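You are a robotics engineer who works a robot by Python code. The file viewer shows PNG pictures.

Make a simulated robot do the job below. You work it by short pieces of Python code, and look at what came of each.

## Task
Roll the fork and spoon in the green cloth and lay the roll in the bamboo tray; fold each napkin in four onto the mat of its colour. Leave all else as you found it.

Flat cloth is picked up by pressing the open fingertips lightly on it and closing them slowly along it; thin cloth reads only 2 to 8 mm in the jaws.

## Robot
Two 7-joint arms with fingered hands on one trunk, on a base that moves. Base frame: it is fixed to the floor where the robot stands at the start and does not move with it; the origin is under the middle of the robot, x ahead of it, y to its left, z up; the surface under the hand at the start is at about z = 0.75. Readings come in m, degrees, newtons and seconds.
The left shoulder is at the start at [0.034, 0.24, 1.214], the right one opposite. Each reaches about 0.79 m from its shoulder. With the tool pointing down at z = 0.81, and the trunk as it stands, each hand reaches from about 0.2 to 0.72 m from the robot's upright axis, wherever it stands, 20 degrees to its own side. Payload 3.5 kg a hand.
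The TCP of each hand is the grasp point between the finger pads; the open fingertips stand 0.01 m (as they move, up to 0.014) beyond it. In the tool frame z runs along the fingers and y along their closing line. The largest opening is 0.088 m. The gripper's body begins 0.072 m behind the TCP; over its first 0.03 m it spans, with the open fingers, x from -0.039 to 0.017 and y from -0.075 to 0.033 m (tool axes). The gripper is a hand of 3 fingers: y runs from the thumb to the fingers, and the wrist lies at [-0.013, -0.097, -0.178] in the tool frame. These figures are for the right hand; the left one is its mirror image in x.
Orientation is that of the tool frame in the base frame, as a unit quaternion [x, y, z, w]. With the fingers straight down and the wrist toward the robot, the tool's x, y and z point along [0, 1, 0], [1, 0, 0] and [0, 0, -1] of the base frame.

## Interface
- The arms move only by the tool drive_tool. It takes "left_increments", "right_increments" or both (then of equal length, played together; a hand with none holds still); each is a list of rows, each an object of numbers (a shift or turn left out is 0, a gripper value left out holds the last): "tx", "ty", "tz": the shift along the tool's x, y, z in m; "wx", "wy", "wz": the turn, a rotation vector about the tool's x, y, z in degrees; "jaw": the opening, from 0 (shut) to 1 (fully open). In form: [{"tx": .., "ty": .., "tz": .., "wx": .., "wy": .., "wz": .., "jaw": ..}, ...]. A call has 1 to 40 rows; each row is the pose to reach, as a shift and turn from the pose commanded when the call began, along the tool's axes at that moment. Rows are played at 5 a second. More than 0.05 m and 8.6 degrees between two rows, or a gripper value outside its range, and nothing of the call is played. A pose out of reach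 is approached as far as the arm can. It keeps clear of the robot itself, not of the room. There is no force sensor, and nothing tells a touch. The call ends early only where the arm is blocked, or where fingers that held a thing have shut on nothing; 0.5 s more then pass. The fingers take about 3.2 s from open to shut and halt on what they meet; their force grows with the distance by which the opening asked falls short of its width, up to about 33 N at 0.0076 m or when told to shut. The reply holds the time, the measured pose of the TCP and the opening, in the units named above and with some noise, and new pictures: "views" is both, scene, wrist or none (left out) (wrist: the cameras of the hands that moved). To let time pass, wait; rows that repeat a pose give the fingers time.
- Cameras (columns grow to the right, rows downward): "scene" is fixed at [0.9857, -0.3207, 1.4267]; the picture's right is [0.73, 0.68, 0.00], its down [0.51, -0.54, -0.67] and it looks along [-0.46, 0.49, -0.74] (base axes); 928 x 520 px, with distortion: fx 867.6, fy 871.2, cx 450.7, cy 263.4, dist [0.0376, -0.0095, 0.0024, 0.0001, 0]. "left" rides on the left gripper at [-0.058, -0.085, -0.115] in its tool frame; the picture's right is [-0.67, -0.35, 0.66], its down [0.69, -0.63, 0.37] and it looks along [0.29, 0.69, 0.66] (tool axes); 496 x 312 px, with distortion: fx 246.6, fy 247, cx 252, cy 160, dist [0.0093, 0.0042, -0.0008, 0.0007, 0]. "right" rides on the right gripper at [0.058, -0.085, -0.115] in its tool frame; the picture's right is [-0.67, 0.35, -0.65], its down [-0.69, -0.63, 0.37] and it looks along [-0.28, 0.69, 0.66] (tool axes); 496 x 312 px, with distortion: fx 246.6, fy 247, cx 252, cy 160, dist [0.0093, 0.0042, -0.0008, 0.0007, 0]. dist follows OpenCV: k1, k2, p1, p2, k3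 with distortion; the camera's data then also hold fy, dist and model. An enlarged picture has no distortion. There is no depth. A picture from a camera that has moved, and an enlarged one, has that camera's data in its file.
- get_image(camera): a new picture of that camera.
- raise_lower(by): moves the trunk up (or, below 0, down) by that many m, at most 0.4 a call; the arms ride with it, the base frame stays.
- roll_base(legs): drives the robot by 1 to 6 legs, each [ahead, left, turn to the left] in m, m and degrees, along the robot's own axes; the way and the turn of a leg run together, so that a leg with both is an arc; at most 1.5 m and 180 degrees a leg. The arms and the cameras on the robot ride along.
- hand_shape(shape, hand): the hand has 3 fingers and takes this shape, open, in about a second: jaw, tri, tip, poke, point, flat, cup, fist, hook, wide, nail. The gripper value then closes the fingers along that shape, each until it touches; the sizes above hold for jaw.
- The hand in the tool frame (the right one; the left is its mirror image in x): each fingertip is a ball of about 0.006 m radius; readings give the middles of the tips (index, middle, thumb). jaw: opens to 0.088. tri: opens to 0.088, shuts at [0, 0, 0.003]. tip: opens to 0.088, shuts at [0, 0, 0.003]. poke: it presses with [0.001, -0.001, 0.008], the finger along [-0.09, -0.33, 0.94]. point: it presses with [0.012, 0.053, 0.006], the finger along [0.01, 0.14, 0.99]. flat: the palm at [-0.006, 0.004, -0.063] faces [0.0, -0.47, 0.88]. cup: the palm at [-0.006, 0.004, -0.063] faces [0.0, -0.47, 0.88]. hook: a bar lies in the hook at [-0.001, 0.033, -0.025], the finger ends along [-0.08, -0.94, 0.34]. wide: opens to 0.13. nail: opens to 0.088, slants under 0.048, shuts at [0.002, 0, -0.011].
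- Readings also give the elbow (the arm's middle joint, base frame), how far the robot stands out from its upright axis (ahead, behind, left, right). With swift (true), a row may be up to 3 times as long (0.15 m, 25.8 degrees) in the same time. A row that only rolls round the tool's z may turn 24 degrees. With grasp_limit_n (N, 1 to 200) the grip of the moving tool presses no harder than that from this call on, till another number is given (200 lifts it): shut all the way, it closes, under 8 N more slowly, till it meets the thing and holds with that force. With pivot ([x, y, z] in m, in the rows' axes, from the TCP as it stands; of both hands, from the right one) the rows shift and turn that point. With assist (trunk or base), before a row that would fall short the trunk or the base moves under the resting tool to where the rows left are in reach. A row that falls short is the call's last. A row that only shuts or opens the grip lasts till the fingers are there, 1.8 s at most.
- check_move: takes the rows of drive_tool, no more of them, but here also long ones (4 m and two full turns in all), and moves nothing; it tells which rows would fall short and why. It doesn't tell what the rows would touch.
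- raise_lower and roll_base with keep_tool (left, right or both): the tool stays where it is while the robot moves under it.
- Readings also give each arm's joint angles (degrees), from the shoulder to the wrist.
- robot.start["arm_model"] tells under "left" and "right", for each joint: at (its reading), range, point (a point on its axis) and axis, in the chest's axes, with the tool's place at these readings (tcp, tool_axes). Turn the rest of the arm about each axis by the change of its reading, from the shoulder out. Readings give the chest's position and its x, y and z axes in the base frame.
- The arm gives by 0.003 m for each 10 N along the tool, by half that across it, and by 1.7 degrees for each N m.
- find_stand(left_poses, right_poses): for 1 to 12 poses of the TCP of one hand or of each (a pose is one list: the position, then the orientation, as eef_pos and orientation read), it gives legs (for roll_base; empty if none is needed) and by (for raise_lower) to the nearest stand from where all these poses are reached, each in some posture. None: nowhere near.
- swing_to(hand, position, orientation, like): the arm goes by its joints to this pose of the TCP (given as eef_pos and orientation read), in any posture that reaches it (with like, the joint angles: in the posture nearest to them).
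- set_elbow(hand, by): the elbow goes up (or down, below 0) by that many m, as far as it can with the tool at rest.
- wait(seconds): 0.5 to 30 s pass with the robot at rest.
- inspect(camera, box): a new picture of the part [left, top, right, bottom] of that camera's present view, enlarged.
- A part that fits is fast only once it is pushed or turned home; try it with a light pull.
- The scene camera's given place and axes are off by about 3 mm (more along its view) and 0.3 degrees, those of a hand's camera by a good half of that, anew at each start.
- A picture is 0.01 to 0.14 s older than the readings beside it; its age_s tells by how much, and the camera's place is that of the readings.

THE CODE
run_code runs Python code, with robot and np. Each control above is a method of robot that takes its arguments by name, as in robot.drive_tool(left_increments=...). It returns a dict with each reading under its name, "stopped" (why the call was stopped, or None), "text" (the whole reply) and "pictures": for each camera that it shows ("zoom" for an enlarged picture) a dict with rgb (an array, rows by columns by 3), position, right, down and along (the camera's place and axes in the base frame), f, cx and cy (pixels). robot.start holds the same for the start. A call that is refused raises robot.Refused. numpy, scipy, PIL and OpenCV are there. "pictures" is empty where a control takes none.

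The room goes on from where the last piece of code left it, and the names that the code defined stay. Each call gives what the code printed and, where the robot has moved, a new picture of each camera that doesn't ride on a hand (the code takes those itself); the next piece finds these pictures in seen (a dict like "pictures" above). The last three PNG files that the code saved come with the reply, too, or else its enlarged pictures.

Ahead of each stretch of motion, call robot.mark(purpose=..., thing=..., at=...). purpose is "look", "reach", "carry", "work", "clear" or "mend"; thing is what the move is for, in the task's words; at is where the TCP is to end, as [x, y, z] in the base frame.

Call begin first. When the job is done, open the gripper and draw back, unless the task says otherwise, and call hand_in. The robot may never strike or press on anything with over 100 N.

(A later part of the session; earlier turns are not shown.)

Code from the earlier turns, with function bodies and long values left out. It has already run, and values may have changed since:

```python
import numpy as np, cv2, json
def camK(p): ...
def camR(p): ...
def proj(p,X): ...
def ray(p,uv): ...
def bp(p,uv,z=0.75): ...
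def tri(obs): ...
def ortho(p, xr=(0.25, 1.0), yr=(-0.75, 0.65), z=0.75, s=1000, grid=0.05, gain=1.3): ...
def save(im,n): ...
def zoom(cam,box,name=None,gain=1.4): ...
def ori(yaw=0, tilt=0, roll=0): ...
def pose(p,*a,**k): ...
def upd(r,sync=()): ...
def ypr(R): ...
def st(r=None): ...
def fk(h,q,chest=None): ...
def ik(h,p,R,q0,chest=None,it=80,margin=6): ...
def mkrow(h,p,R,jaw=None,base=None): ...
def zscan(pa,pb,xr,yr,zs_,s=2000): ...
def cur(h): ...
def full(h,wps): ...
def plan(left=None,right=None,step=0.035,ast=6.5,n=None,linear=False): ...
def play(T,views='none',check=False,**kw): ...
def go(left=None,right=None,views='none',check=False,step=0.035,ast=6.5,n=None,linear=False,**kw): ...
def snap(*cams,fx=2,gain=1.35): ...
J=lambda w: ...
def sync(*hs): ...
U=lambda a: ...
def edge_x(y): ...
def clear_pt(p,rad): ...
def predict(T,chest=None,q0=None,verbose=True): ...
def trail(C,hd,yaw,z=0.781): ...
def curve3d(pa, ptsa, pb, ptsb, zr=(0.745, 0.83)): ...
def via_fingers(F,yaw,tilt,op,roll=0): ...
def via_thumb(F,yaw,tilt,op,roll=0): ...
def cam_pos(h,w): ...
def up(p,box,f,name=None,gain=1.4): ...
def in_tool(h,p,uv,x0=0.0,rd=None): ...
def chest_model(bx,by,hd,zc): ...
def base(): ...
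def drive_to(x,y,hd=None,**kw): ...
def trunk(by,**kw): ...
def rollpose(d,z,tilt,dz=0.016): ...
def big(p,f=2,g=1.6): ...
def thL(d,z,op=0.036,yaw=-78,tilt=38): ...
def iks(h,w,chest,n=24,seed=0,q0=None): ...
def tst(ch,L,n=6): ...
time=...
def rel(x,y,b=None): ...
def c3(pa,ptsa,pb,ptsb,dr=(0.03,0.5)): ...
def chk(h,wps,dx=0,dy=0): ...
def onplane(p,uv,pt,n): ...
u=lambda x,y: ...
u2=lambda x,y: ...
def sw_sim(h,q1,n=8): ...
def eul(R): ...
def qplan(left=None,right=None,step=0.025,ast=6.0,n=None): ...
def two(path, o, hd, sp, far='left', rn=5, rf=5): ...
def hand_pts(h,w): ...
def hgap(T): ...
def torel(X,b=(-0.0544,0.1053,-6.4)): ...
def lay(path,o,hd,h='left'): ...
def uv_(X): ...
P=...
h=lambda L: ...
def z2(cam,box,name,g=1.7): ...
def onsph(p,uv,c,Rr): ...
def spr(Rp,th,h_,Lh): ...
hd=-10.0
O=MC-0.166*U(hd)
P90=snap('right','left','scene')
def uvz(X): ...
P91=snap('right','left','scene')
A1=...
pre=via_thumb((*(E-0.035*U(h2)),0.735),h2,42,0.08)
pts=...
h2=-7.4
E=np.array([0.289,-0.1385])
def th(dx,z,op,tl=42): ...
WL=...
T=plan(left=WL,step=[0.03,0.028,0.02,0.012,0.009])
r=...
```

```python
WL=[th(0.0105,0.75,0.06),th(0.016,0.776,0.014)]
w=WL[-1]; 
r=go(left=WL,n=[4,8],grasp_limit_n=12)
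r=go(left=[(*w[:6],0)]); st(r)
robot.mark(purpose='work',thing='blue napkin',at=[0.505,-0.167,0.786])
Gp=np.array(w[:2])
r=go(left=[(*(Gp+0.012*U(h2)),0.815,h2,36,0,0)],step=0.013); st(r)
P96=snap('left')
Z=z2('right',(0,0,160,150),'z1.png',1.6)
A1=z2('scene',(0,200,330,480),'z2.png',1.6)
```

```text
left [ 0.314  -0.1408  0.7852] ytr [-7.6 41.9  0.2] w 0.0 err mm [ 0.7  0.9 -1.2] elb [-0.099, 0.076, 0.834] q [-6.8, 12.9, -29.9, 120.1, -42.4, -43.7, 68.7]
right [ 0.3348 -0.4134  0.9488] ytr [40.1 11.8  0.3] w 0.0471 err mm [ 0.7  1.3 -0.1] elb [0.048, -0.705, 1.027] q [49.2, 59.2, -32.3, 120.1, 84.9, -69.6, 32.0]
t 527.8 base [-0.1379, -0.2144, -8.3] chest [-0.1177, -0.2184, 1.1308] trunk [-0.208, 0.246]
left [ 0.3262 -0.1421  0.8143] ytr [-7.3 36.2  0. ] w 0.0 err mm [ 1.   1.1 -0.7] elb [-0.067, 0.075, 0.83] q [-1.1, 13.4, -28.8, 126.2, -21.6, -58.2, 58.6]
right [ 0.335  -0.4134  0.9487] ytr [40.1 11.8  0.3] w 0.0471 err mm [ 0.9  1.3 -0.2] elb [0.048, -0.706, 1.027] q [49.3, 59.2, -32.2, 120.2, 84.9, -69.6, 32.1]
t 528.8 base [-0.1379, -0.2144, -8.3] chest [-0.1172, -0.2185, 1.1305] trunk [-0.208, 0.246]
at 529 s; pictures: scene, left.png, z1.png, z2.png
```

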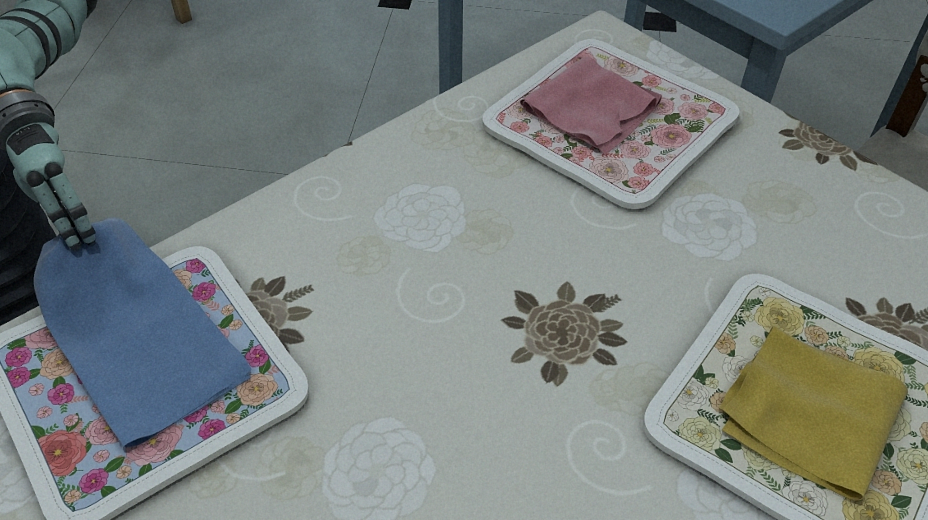

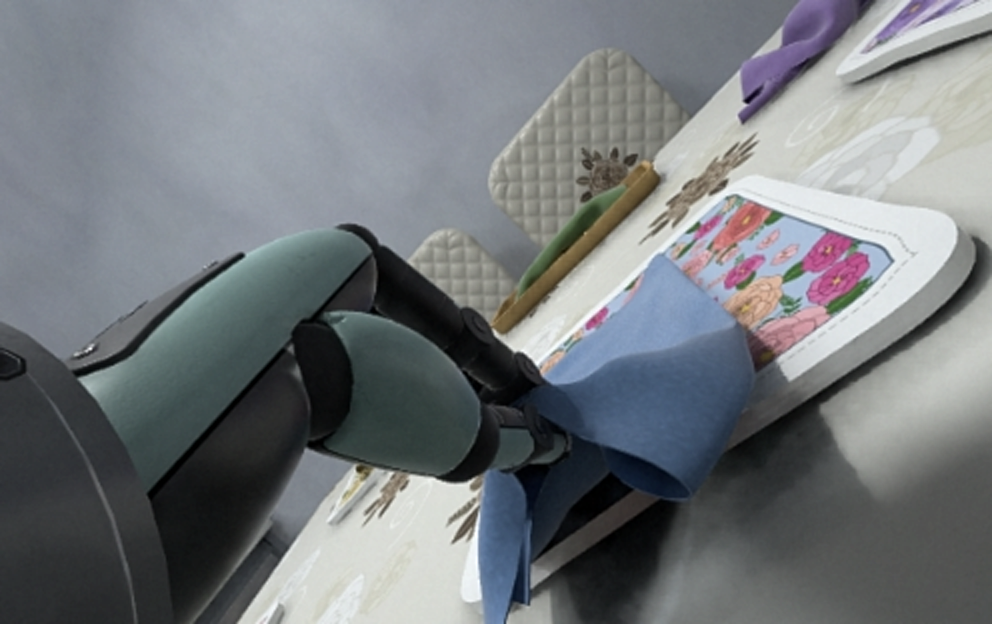

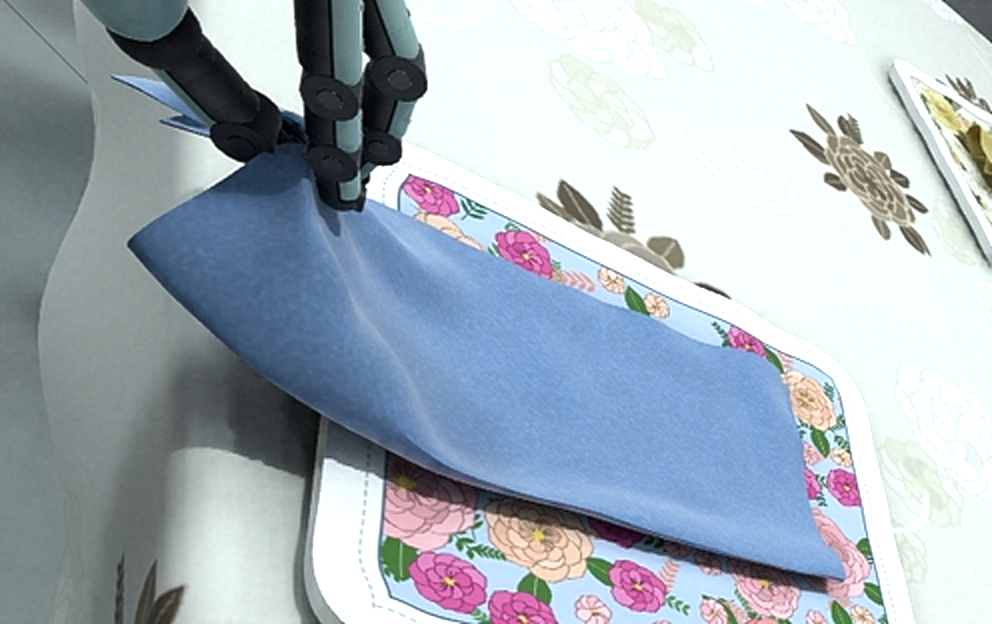

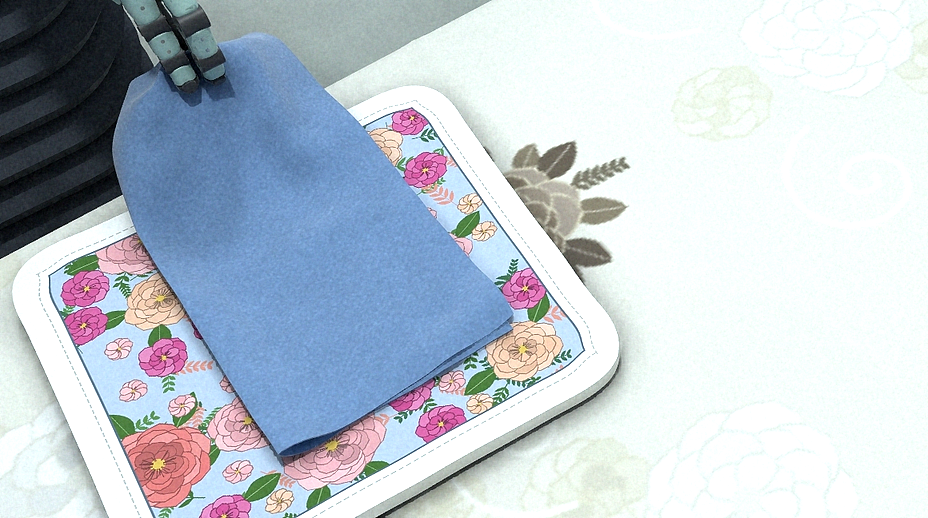

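```python
Fe=O+0.232*U(hd)+0.016*U(hd+90); d=Fe-Gp; Ld=np.linalg.norm(d); h3=np.degrees(np.arctan2(d[1],d[0])); print(Ld,h3)
path=[(0.05,0.849,20),(0.097,0.863,0),(0.143,0.847,-18),(Ld-0.04,0.811,-26),(Ld-0.028,0.786,-28)]
WL=[(*(Gp+a*U(h3)),z,h2,t,0,0) for a,z,t in path]
T=plan(left=WL,step=0.02); r=play(T,check=True); predict(T)
if 'every row is in reach' in r['text']:
    r=play(T); st(r); time.sleep(0.5)
    P97=snap('left')
    Z=z2('right',(60,20,230,160),'z1.png',1.6)
    A1=z2('scene',(0,200,330,480),'z2.png',1.6)
```

```text
0.21469065200607854 -8.313638493309227
every row is in reach | rows 15
left min clear 0.166 row 9 elb [ 0.167 -0.088  0.921] ikerr 0.0001 elbow angle 43..128 qend [  66.    2.   10.   43.   33. -107.   44.] elb end [ 0.223 -0.07   0.982]
left [ 0.4994 -0.168   0.785 ] ytr [ -7.5 -28.1  -0.3] w 0.0 err mm [ 1.3  0.7 -1. ] elb [0.234, -0.035, 0.987] q [66.2, 11.5, -12.9, 44.2, 55.1, -105.8, 52.5]
right [ 0.335  -0.4136  0.9487] ytr [40.1 11.8  0.3] w 0.0471 err mm [ 0.9  1.1 -0.2] elb [0.047, -0.706, 1.027] q [49.3, 59.4, -32.1, 120.6, 84.9, -69.7, 32.4]
t 532.7 base [-0.1379, -0.2144, -8.3] chest [-0.1154, -0.219, 1.1297] trunk [-0.208, 0.246]
at 533 s; pictures: scene, left.png, z1.png, z2.png
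```

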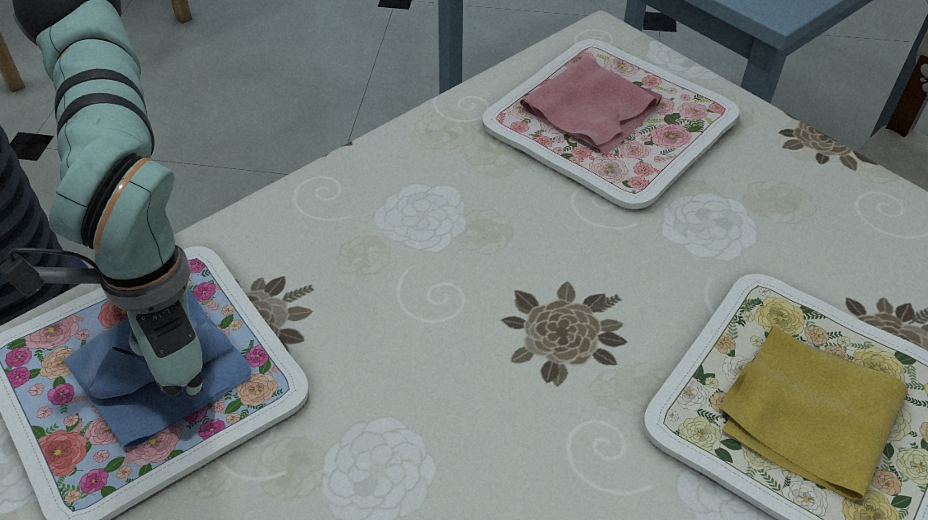

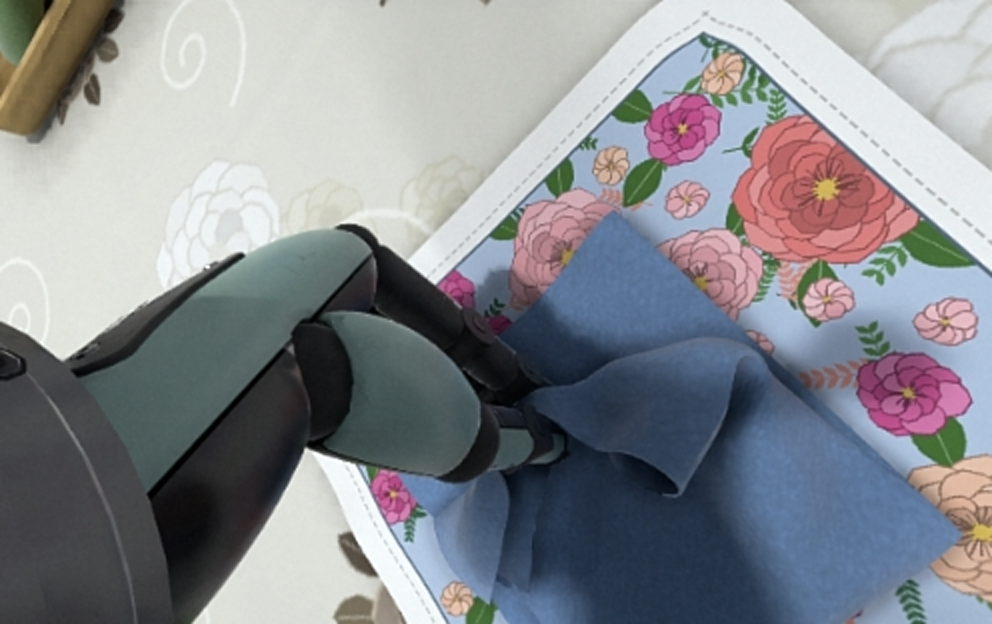

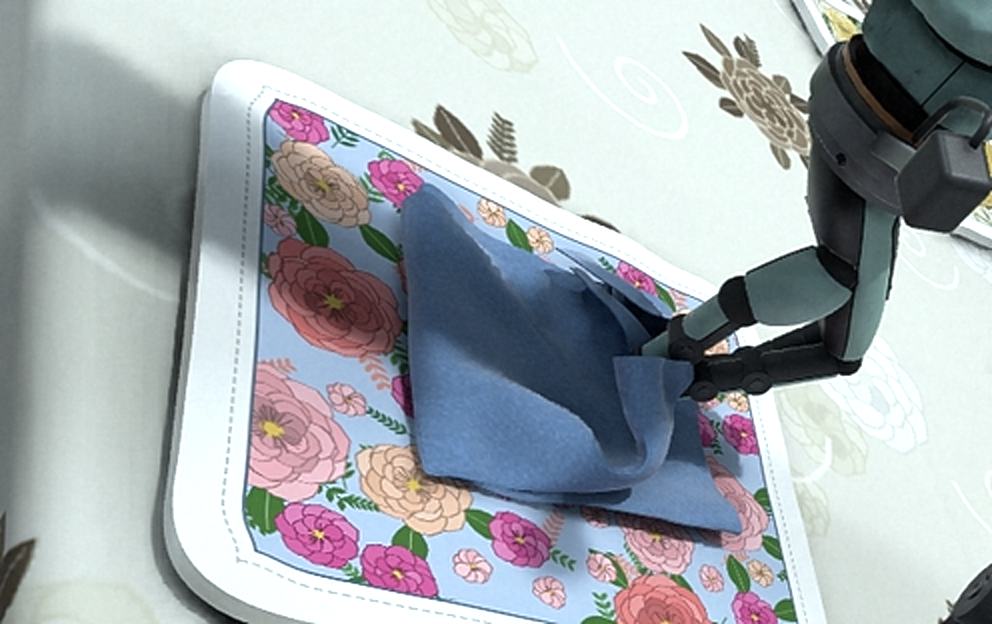

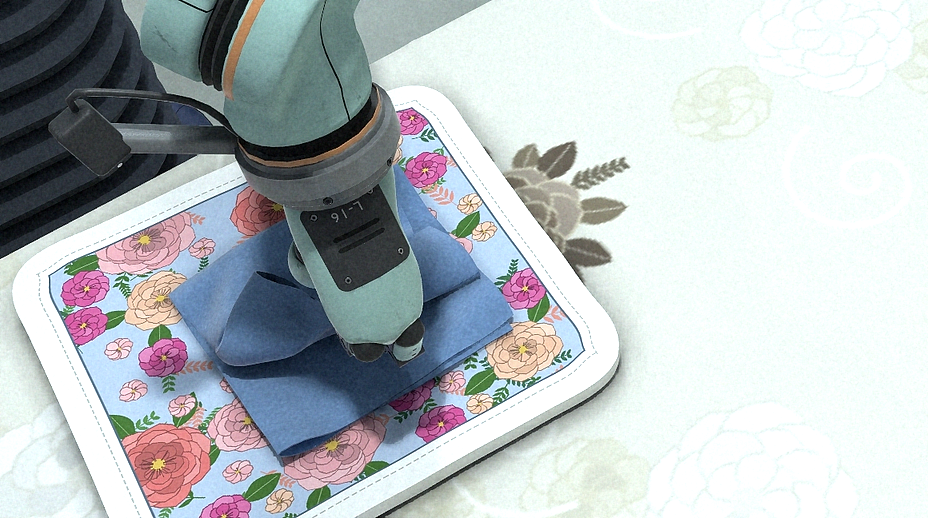

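```python
robot.mark(purpose='clear',thing='blue napkin',at=[0.525,-0.172,0.87])
a0=Ld-0.028
WL=[(*(Gp+(a0+a)*U(h3)),z,h2,t,0,J(o)) for a,z,t,o in[(0.003,0.787,-29,0.012),(0.013,0.793,-29,0.034),(0.023,0.812,-25,0.046),(0.023,0.87,-10,0.05)]]
T=plan(left=WL,step=0.02,n=[2,4,2,0]); r=play(T,check=True)
if 'every row is in reach' in r['text']:
    r=play(T); st(r); time.sleep(0.7)
    P98=snap('left')
    Z=z2('right',(60,20,230,160),'z1.png',1.6)
    A1=z2('scene',(0,200,330,480),'z2.png',1.6)
```

```text
every row is in reach | rows 11
left [ 0.5209 -0.1701  0.8694] ytr [ -7.6 -10.2  -0.3] w 0.0484 err mm [ 0.1  1.9 -0.6] elb [0.224, -0.008, 0.966] q [60.7, 14.8, -12.2, 70.4, 51.7, -110.1, 59.4]
right [ 0.3348 -0.4134  0.9488] ytr [40.1 11.8  0.3] w 0.0471 err mm [ 0.7  1.3 -0.1] elb [0.047, -0.706, 1.027] q [49.3, 59.4, -32.1, 120.6, 84.9, -69.7, 32.4]
t 535.3 base [-0.1379, -0.2144, -8.3] chest [-0.1158, -0.2186, 1.1297] trunk [-0.208, 0.246]
at 535 s; pictures: scene, left.png, z1.png, z2.png
```

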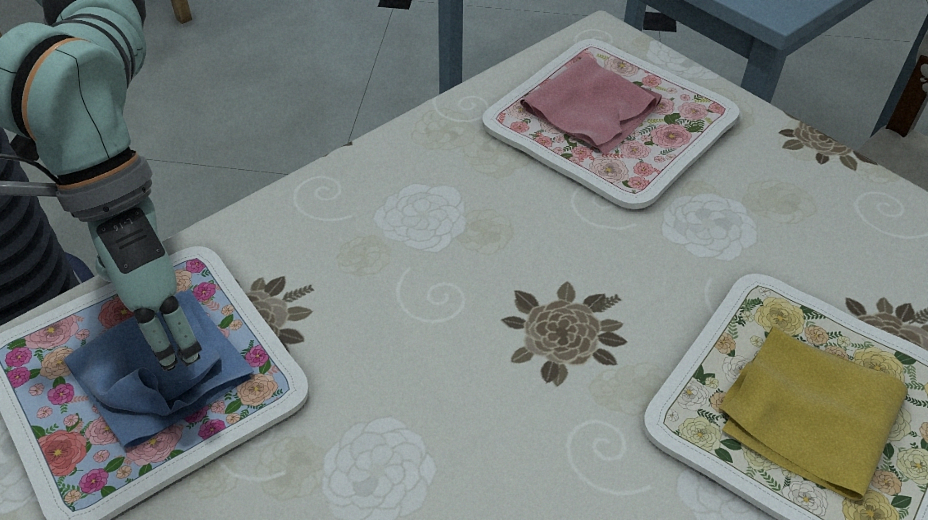

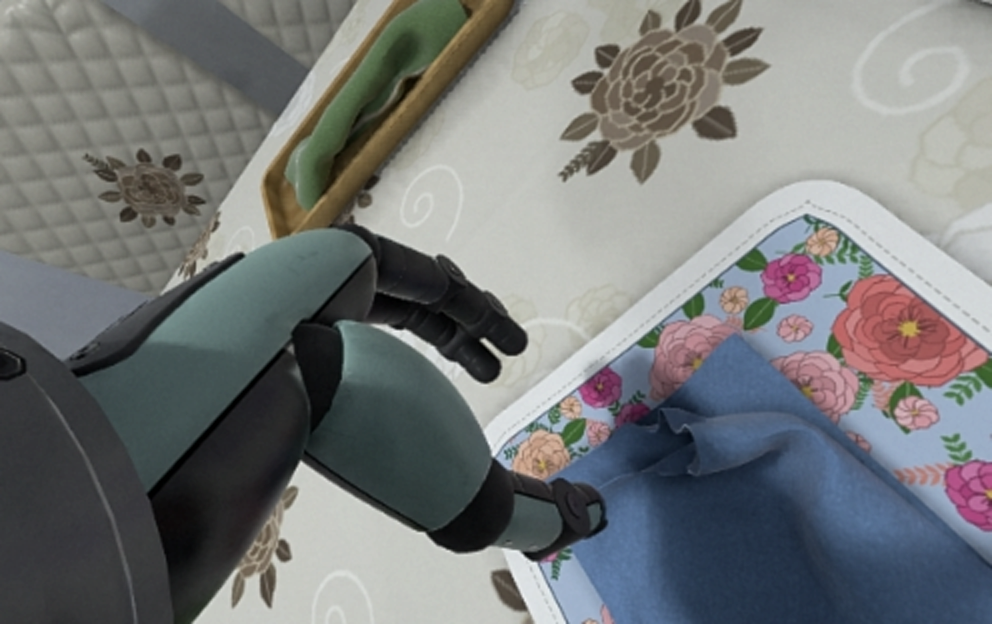

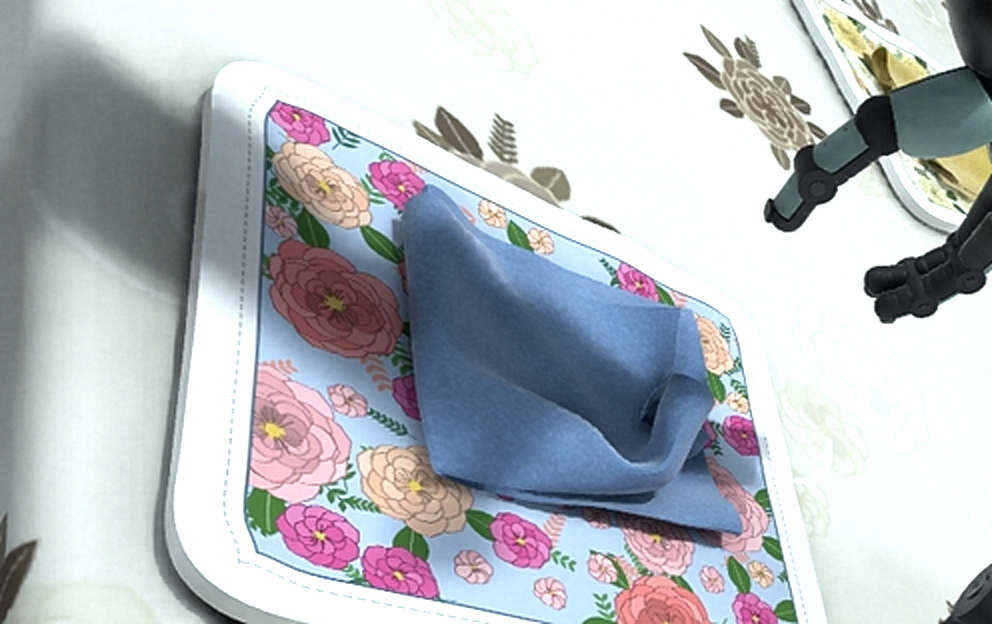

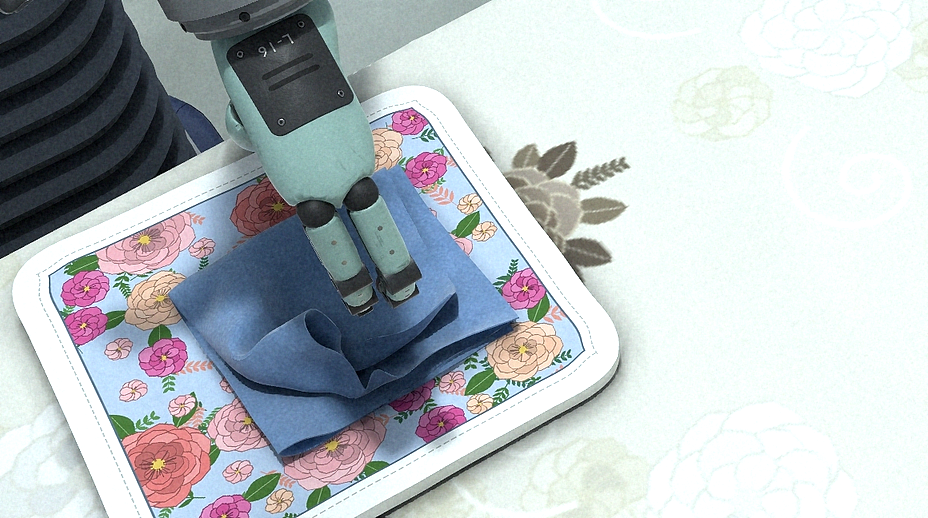

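```python
A2=z2('scene',(80,330,260,450),'z1.png',2.2)
Z2=z2('right',(130,60,205,135),'z2.png',2.0)
Z3=z2('left',(290,160,430,280),'z3.png',2.2)
```

```text
at 535 s; pictures: z1.png, z2.png, z3.png
```

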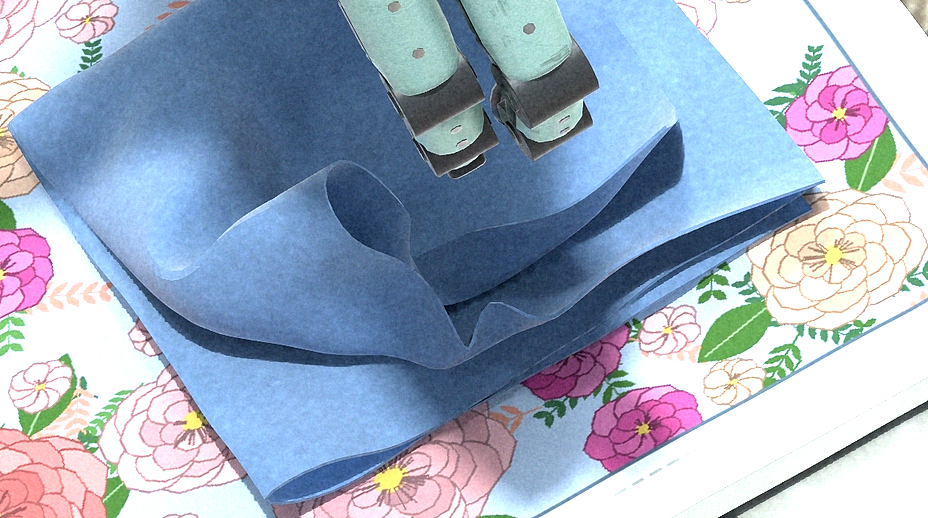

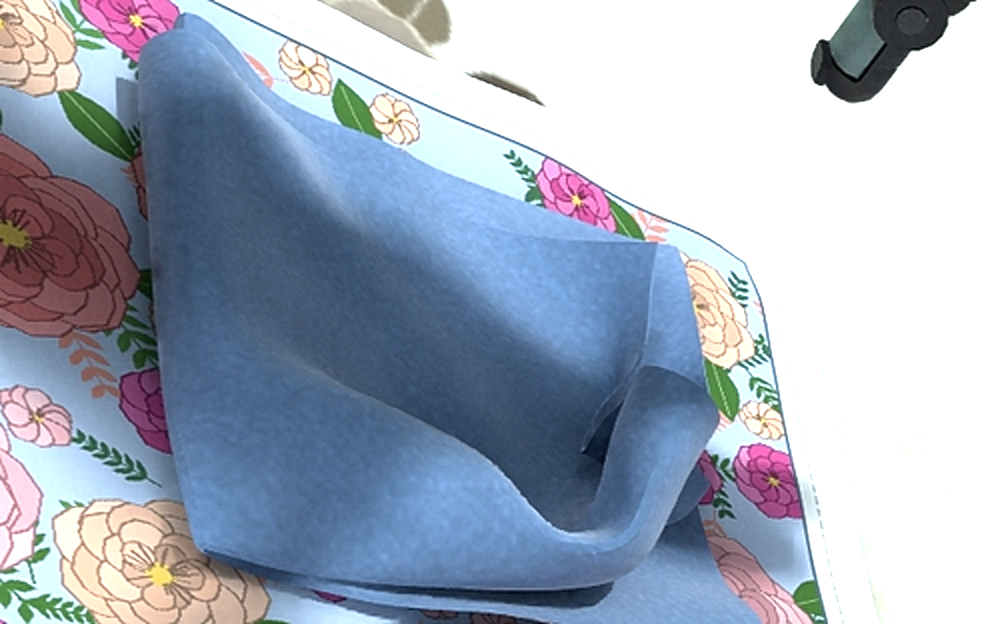

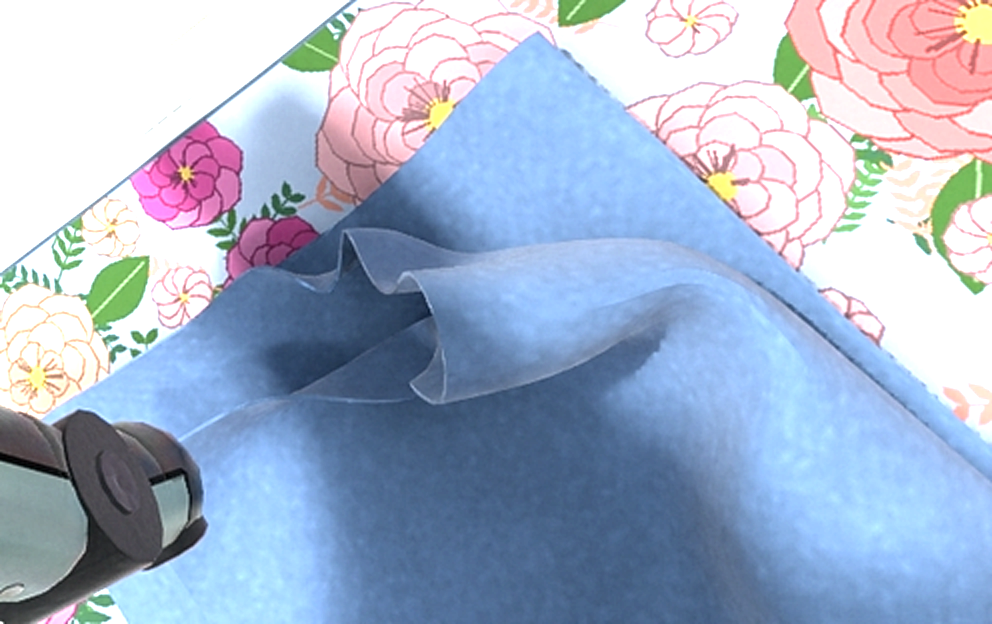

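```python
for n_,obs in [('tube top',[(A2,(335,163)),(Z3,(218.5,202)),(Z2,(325,183))]),('left corner',[(A2,(676,122)),(Z2,(328.5,121.5))]),('pinch',[(A2,(467,347)),(Z3,(172.5,115))]),('kink',[(A2,(415,258)),(Z2,(291.5,226))]),('far right',[(A2,(270,500)),(Z3,(270,16))]),('tube front',[(A2,(400,262)),(Z3,(205,136))])]:
    X,e=tri(obs); print(n_,X.round(4),uvz(X),np.round(e,1))
print('top edge'); Y=c3(A2,[(430,252),(480,230),(540,218),(600,190),(640,155)],Z2,h([(583,452),(600,410),(625,380),(642,350),(650,300),(657,243)]),dr=(0.6,1.0)); print(np.array([uvz(x) for x in Y]))
print('bend line'); Y=c3(A2,[(160,275),(190,262),(240,220),(290,188)],Z3,h([(700,284),(660,295),(600,335),(520,380),(440,404)]),dr=(0.6,1.0)); print(np.array([uvz(x) for x in Y]))
for uv in[(8,128),(820,182)]: print(uvz(bp(A2,uv,0.767)))
print(uvz(bp(Z2,(92,8),0.775)),uvz(bp(Z2,(102,275),0.767)))
```

```text
tube top [ 0.4864 -0.1819  0.7989] [0.1949 0.0001 0.7989] [10.4 10.6  3.7]
left corner [ 0.5175 -0.1271  0.7842] [0.2159 0.0595 0.7842] [8.  3.8]
pinch [ 0.5228 -0.185   0.7732] [0.2312 0.0034 0.7732] [0.9 0.5]
kink [ 0.4918 -0.1791  0.7656] [0.1997 0.0038 0.7656] [4. 2.]
far right [ 0.5221 -0.2316  0.7704] [ 0.2386 -0.0426  0.7704] [0.7 0.4]
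tube front [ 0.5065 -0.1875  0.7877] [ 0.2156 -0.0019  0.7877] [9.1 5.6]
top edge
[430 252] [ 0.4938 -0.1758  0.7677] 0.2
[480 230] [ 0.5004 -0.1666  0.7725] 0.3
[540 218] [ 0.5085 -0.1568  0.7746] 0.1
[600 190] [ 0.5137 -0.1448  0.7771] 0.5
[640 155] [ 0.516  -0.1351  0.782 ] 0.5
[[0.2011 0.0074 0.7677]
 [0.2059 0.0176 0.7725]
 [0.2123 0.0287 0.7746]
 [0.2152 0.0414 0.7771]
 [0.2159 0.0514 0.782 ]]
bend line
[160 275] [ 0.4765 -0.221   0.7911] 19.9
[190 262] [ 0.4774 -0.2151  0.7901] 0.5
[240 220] [ 0.48   -0.2035  0.7952] 0.2
[290 188] [ 0.4823 -0.1927  0.7973] 0.3
[[ 0.1919 -0.0402  0.7911]
 [ 0.1917 -0.0341  0.7901]
 [ 0.1922 -0.0223  0.7952]
 [ 0.1927 -0.0113  0.7973]]
[ 0.1168 -0.0515  0.767 ]
[0.2336 0.0811 0.767 ]
[0.1144 0.0725 0.775 ] [ 0.1148 -0.0546  0.767 ]
at 535 s; pictures: none, as the robot has not moved
```

```python
def vu(v,u): return O+v*U(hd)+u*U(hd+90)
WL=[(*vu(0.18,0.022),0.865,-55,0,10,J(0.034)),(*vu(0.160,0.024),0.825,-98,0,20,J(0.025)),(*vu(0.170,0.024),0.784,-98,0,20,J(0.025))]
WS=[(*vu(0.200,0.022),0.781,-98,0,18,J(0.035)),(*vu(0.217,0.014),0.779,-98,0,14,J(0.065)),(*vu(0.226,0.010),0.7775,-98,0,10,J(0.088))]
T=plan(left=WL+WS,step=[0.03,0.03,0.015,0.007,0.007,0.007],ast=7.5,n=[0,0,0,0,6,5]); r=play(T,check=True); predict(T)
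if 'every row is in reach' in r['text']:
    robot.mark(purpose='work',thing='blue napkin',at=[float(x) for x in WS[-1][:3]])
    r=play(T,grasp_limit_n=12); st(r); time.sleep(0.5)
    Z=z2('right',(60,20,230,160),'z1.png',1.6)
    A1=z2('scene',(0,200,330,480),'z2.png',1.6)
    P99=snap('left')
```

```text
every row is in reach | rows 34
left min clear 0.131 row 17 elb [0.175 0.071 0.913] ikerr 0.0003 elbow angle 38..91 qend [ 64.  18. -14.  38.  91. -89. -62.] elb end [ 0.239 -0.001  0.986]
left [ 0.5191 -0.1767  0.7767] ytr [-98.    0.1  10.1] w 0.0879 err mm [ 0.3  0.9 -0.8] elb [0.236, 0.004, 0.987] q [63.9, 18.7, -15.2, 38.3, 91.8, -88.5, -61.8]
right [ 0.335  -0.4135  0.9487] ytr [40.1 11.8  0.3] w 0.0471 err mm [ 0.9  1.2 -0.2] elb [0.047, -0.706, 1.028] q [49.1, 59.3, -32.2, 120.5, 84.8, -69.6, 32.3]
t 542.4 base [-0.1379, -0.2144, -8.3] chest [-0.1157, -0.2188, 1.1308] trunk [-0.208, 0.246]
at 542 s; pictures: scene, z1.png, z2.png, left.png
```

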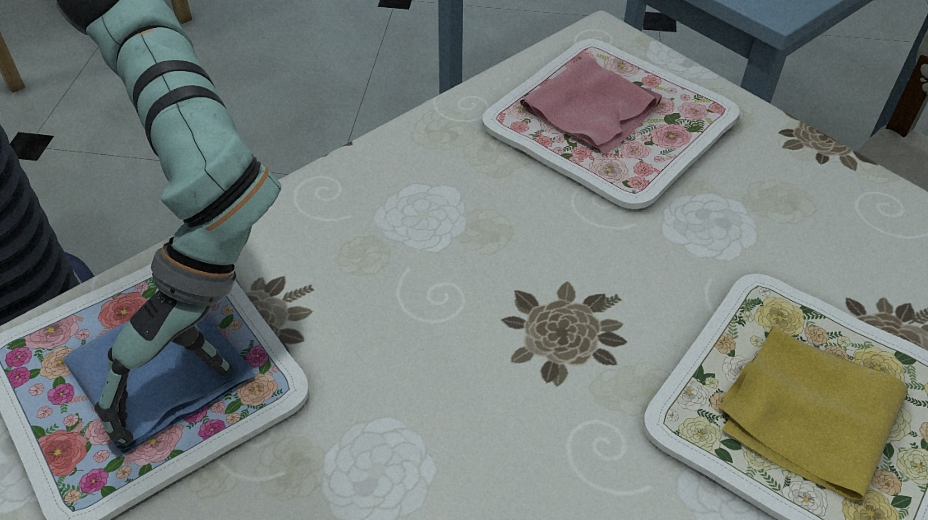

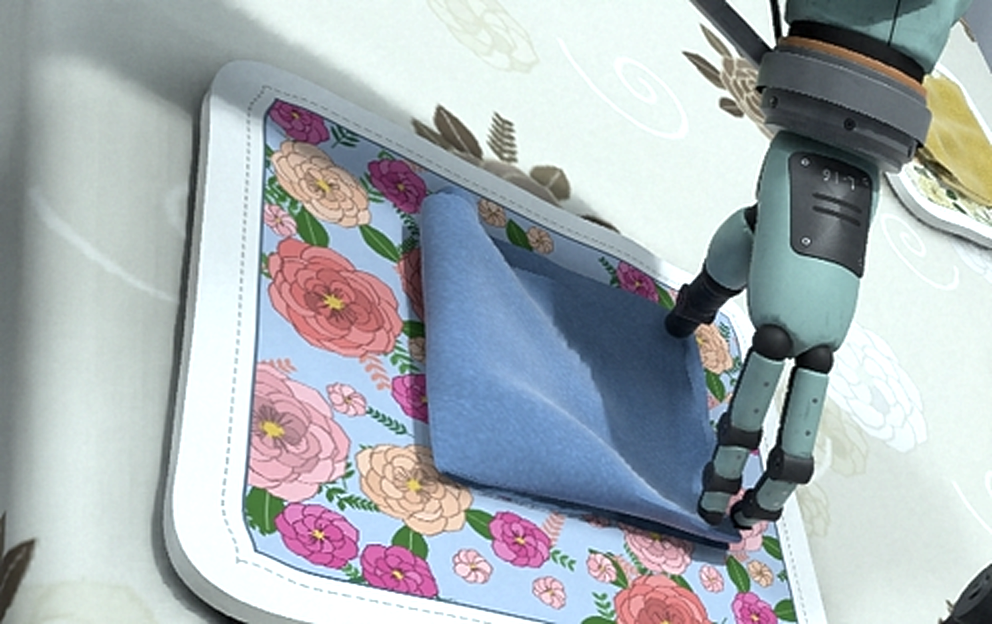

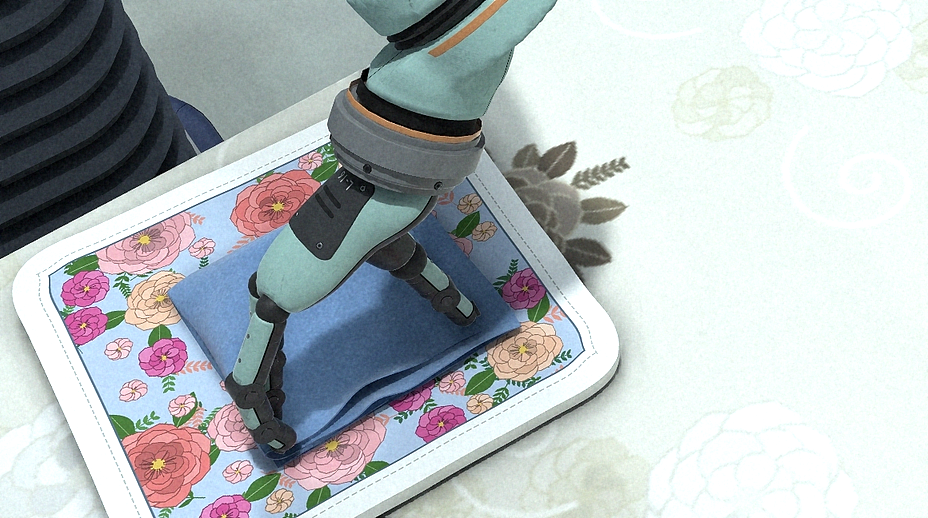

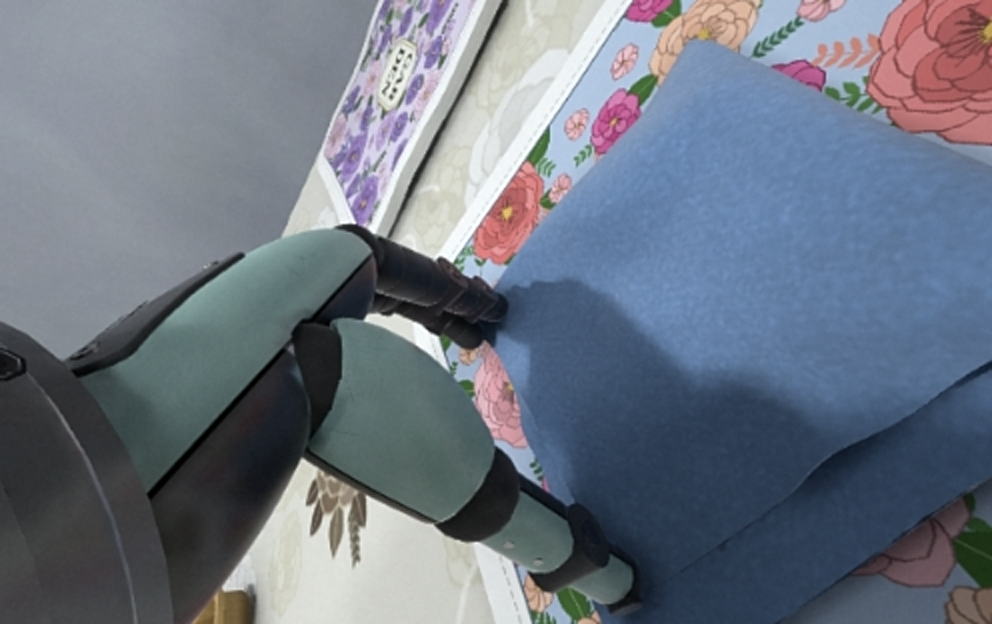

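```python
robot.mark(purpose='clear',thing='blue napkin',at=[0.49,-0.15,0.93])
c=cur('left')
r=go(left=[(c[0],c[1],0.80,-98,0,10,J(0.088)),(c[0]-0.01,c[1]+0.008,0.86,-85,5,8,J(0.07)),(0.49,-0.15,0.93,-62,12,4,J(0.05))],step=[0.012,0.03,0.035]); st(r); time.sleep(1.5)
P100=snap('left')
Z=z2('right',(60,20,230,160),'z1.png',1.6)
A1=z2('scene',(0,200,330,480),'z2.png',1.6)
```

```text
left [ 0.4909 -0.1487  0.9294] ytr [-61.9  12.3   3.6] w 0.0487 err mm [ 0.9  1.3 -0.6] elb [0.202, 0.094, 0.956] q [50.6, 31.5, -9.7, 88.2, 87.5, -90.2, -0.8]
right [ 0.3353 -0.4132  0.9486] ytr [40.1 11.8  0.3] w 0.0471 err mm [ 1.2  1.5 -0.3] elb [0.047, -0.706, 1.028] q [49.2, 59.3, -32.2, 120.5, 84.9, -69.7, 32.3]
t 544.8 base [-0.1379, -0.2144, -8.3] chest [-0.1156, -0.2184, 1.1302] trunk [-0.208, 0.246]
at 545 s; pictures: scene, left.png, z1.png, z2.png
```

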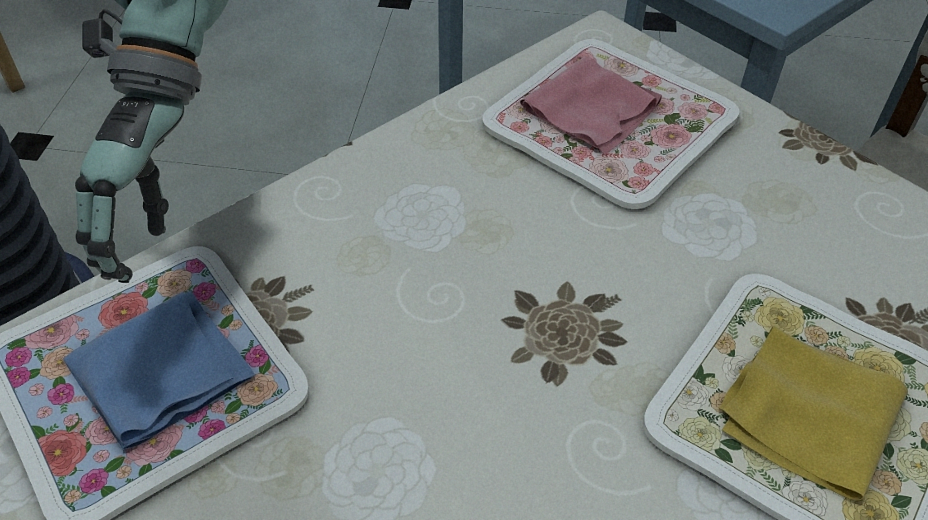

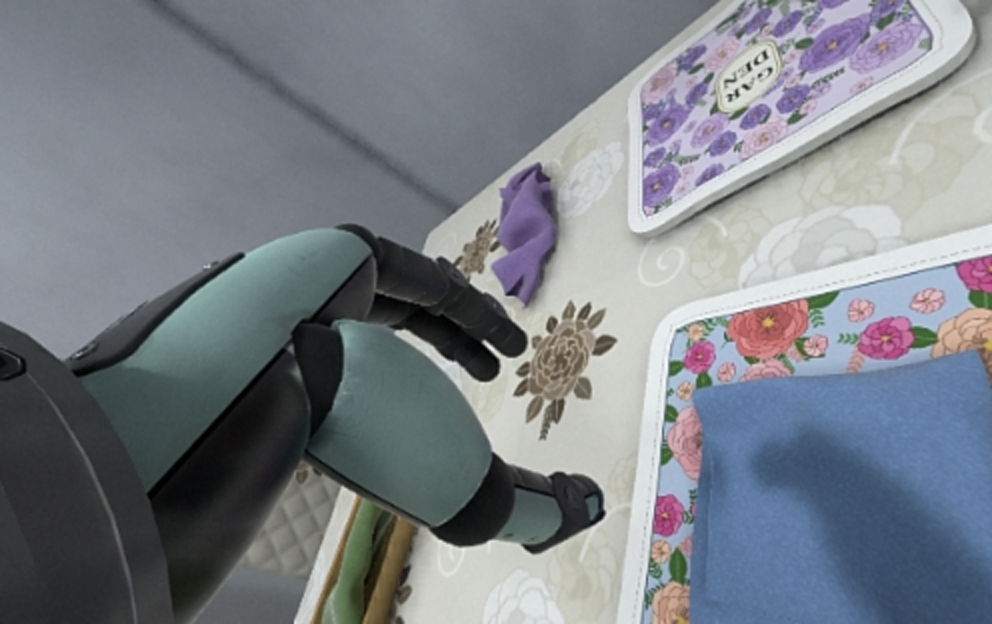

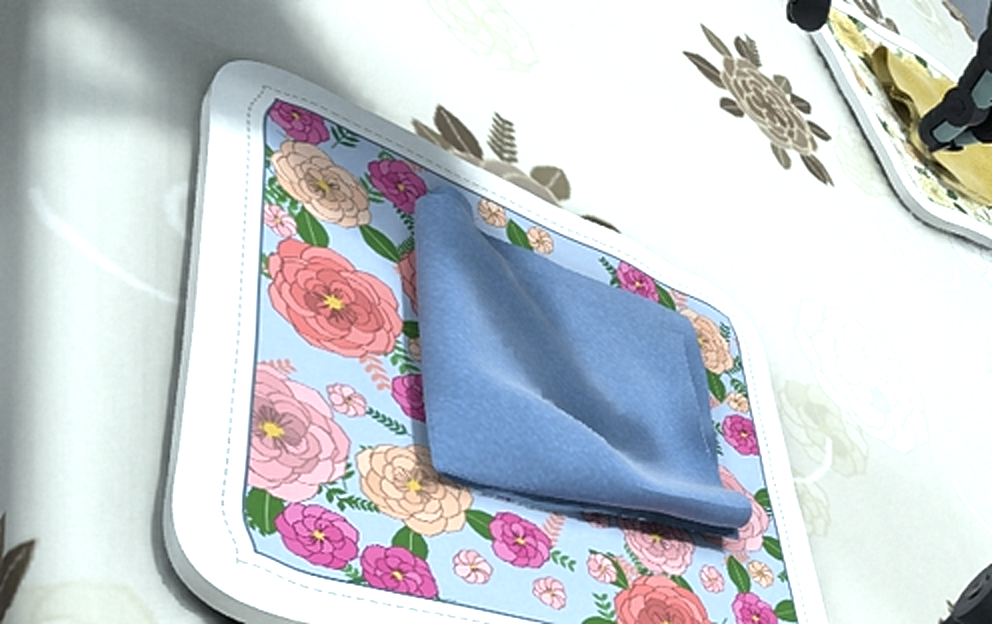

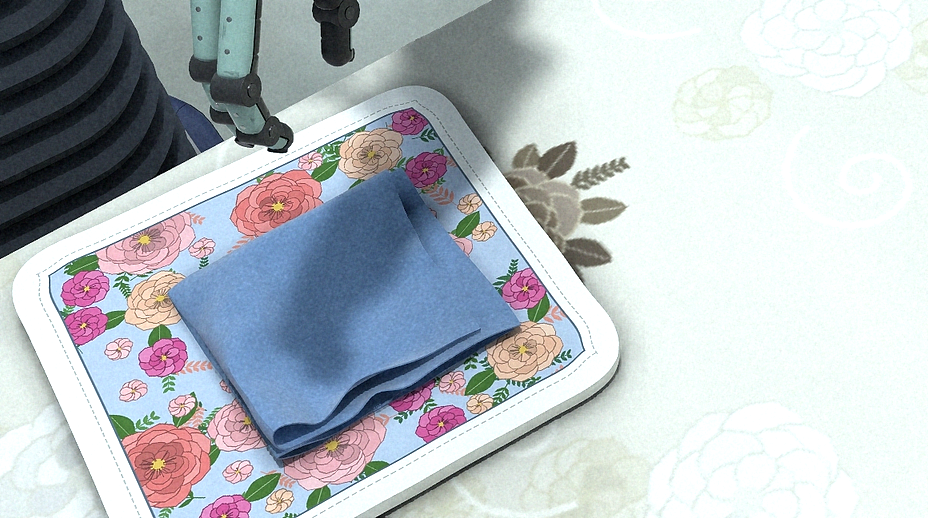

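```python
for uv in[(720,45),(770,3),(748,50),(790,55)]: print('floor',bp(P90['left'],np.array(uv)/2,0.0).round(2))
for uv in[(610,15),(800,72),(455,275)]: print('table',bp(P90['left'],np.array(uv)/2,0.75).round(3))
a=ortho(P90['left'],(0.22,0.64),(-0.76,-0.32),0.759,1500,0.02); b_=ortho(P91['left'],(0.22,0.64),(-0.76,-0.32),0.759,1500,0.02); save(np.hstack([a,b_]),'o1.png')
Z1=z2('left',(230,70,300,160),'z1.png',1.6)
```

```text
floor [-0.05 -1.24  0.  ]
floor [-0.16 -1.16  0.  ]
floor [-0.04 -1.14  0.  ]
floor [-0.04 -1.01  0.  ]
table [ 0.259 -0.65   0.75 ]
table [ 0.291 -0.352  0.75 ]
table [ 0.668 -0.708  0.75 ]
at 545 s; pictures: o1.png, z1.png
```

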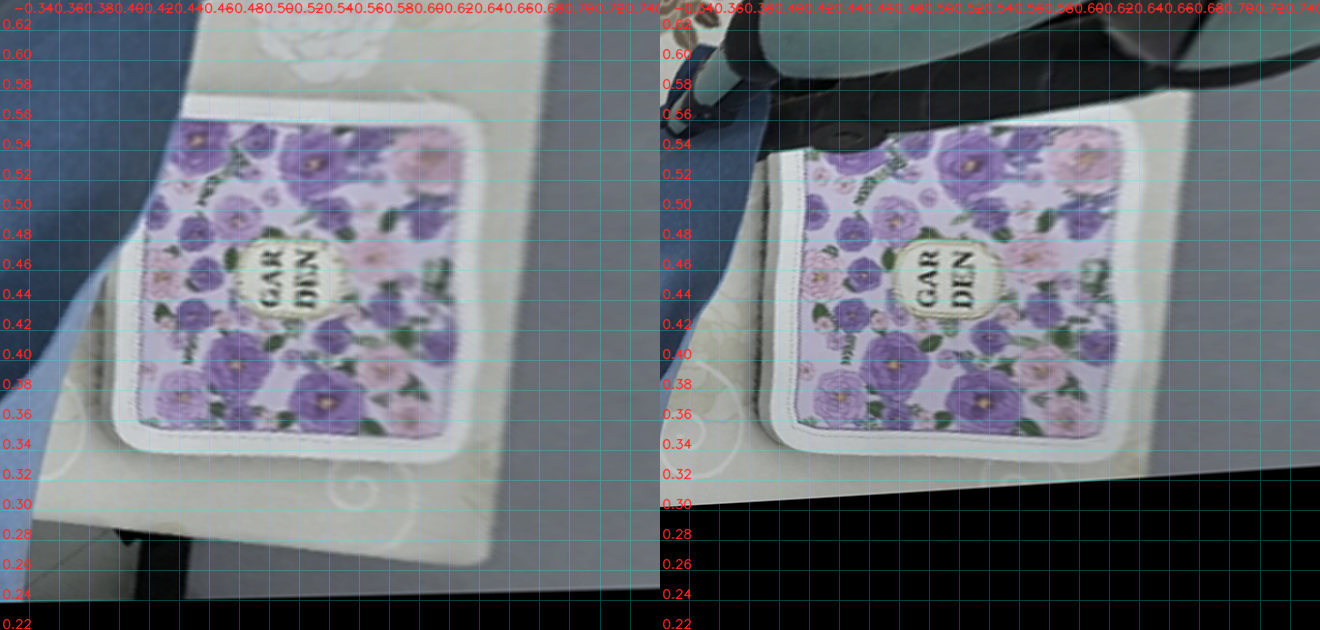

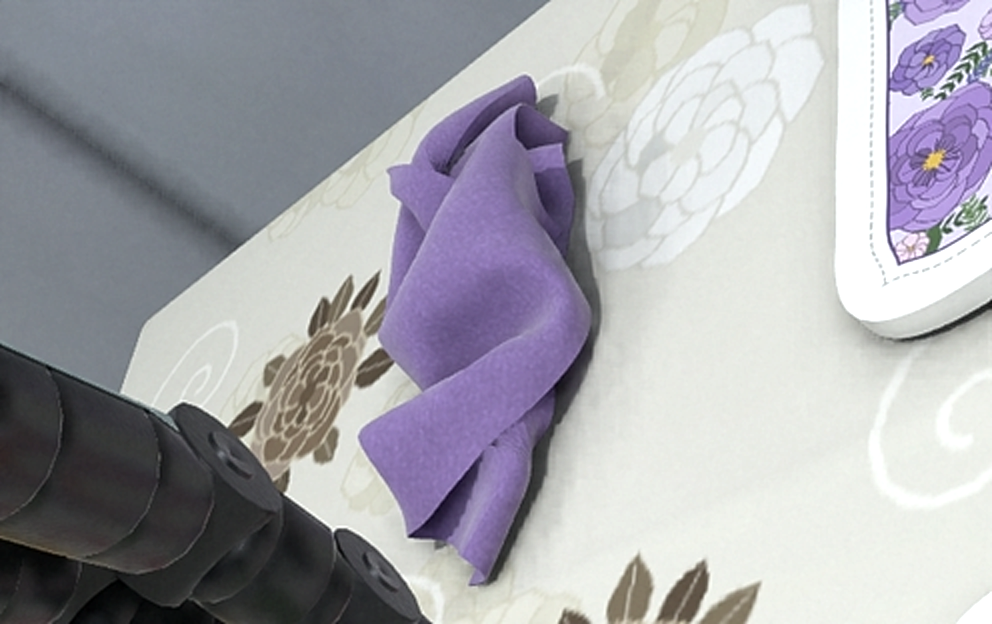

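```python
robot.mark(purpose='reach',thing='purple napkin',at=[0.72,-0.45,0.78])
r=drive_to(0.027,-0.37); st(r)
P101=snap('right','left')
```

```text
left [ 0.6559 -0.3035  0.9298] ytr [-61.6  12.2   3.7] w 0.0495 err mm [0. 0. 0.] elb [0.367, -0.062, 0.956] q [50.5, 31.6, -9.7, 88.5, 87.6, -90.4, -0.6]
right [ 0.5022 -0.5689  0.949 ] ytr [40.3 11.8  0.2] w 0.0471 err mm [0. 0. 0.] elb [0.216, -0.863, 1.028] q [49.2, 59.4, -32.1, 120.6, 84.9, -69.7, 32.4]
t 547.1 base [0.0275, -0.3751, -7.7] chest [0.0507, -0.3762, 1.1303] trunk [-0.208, 0.246]
at 547 s; pictures: scene, right.png, left.png
```

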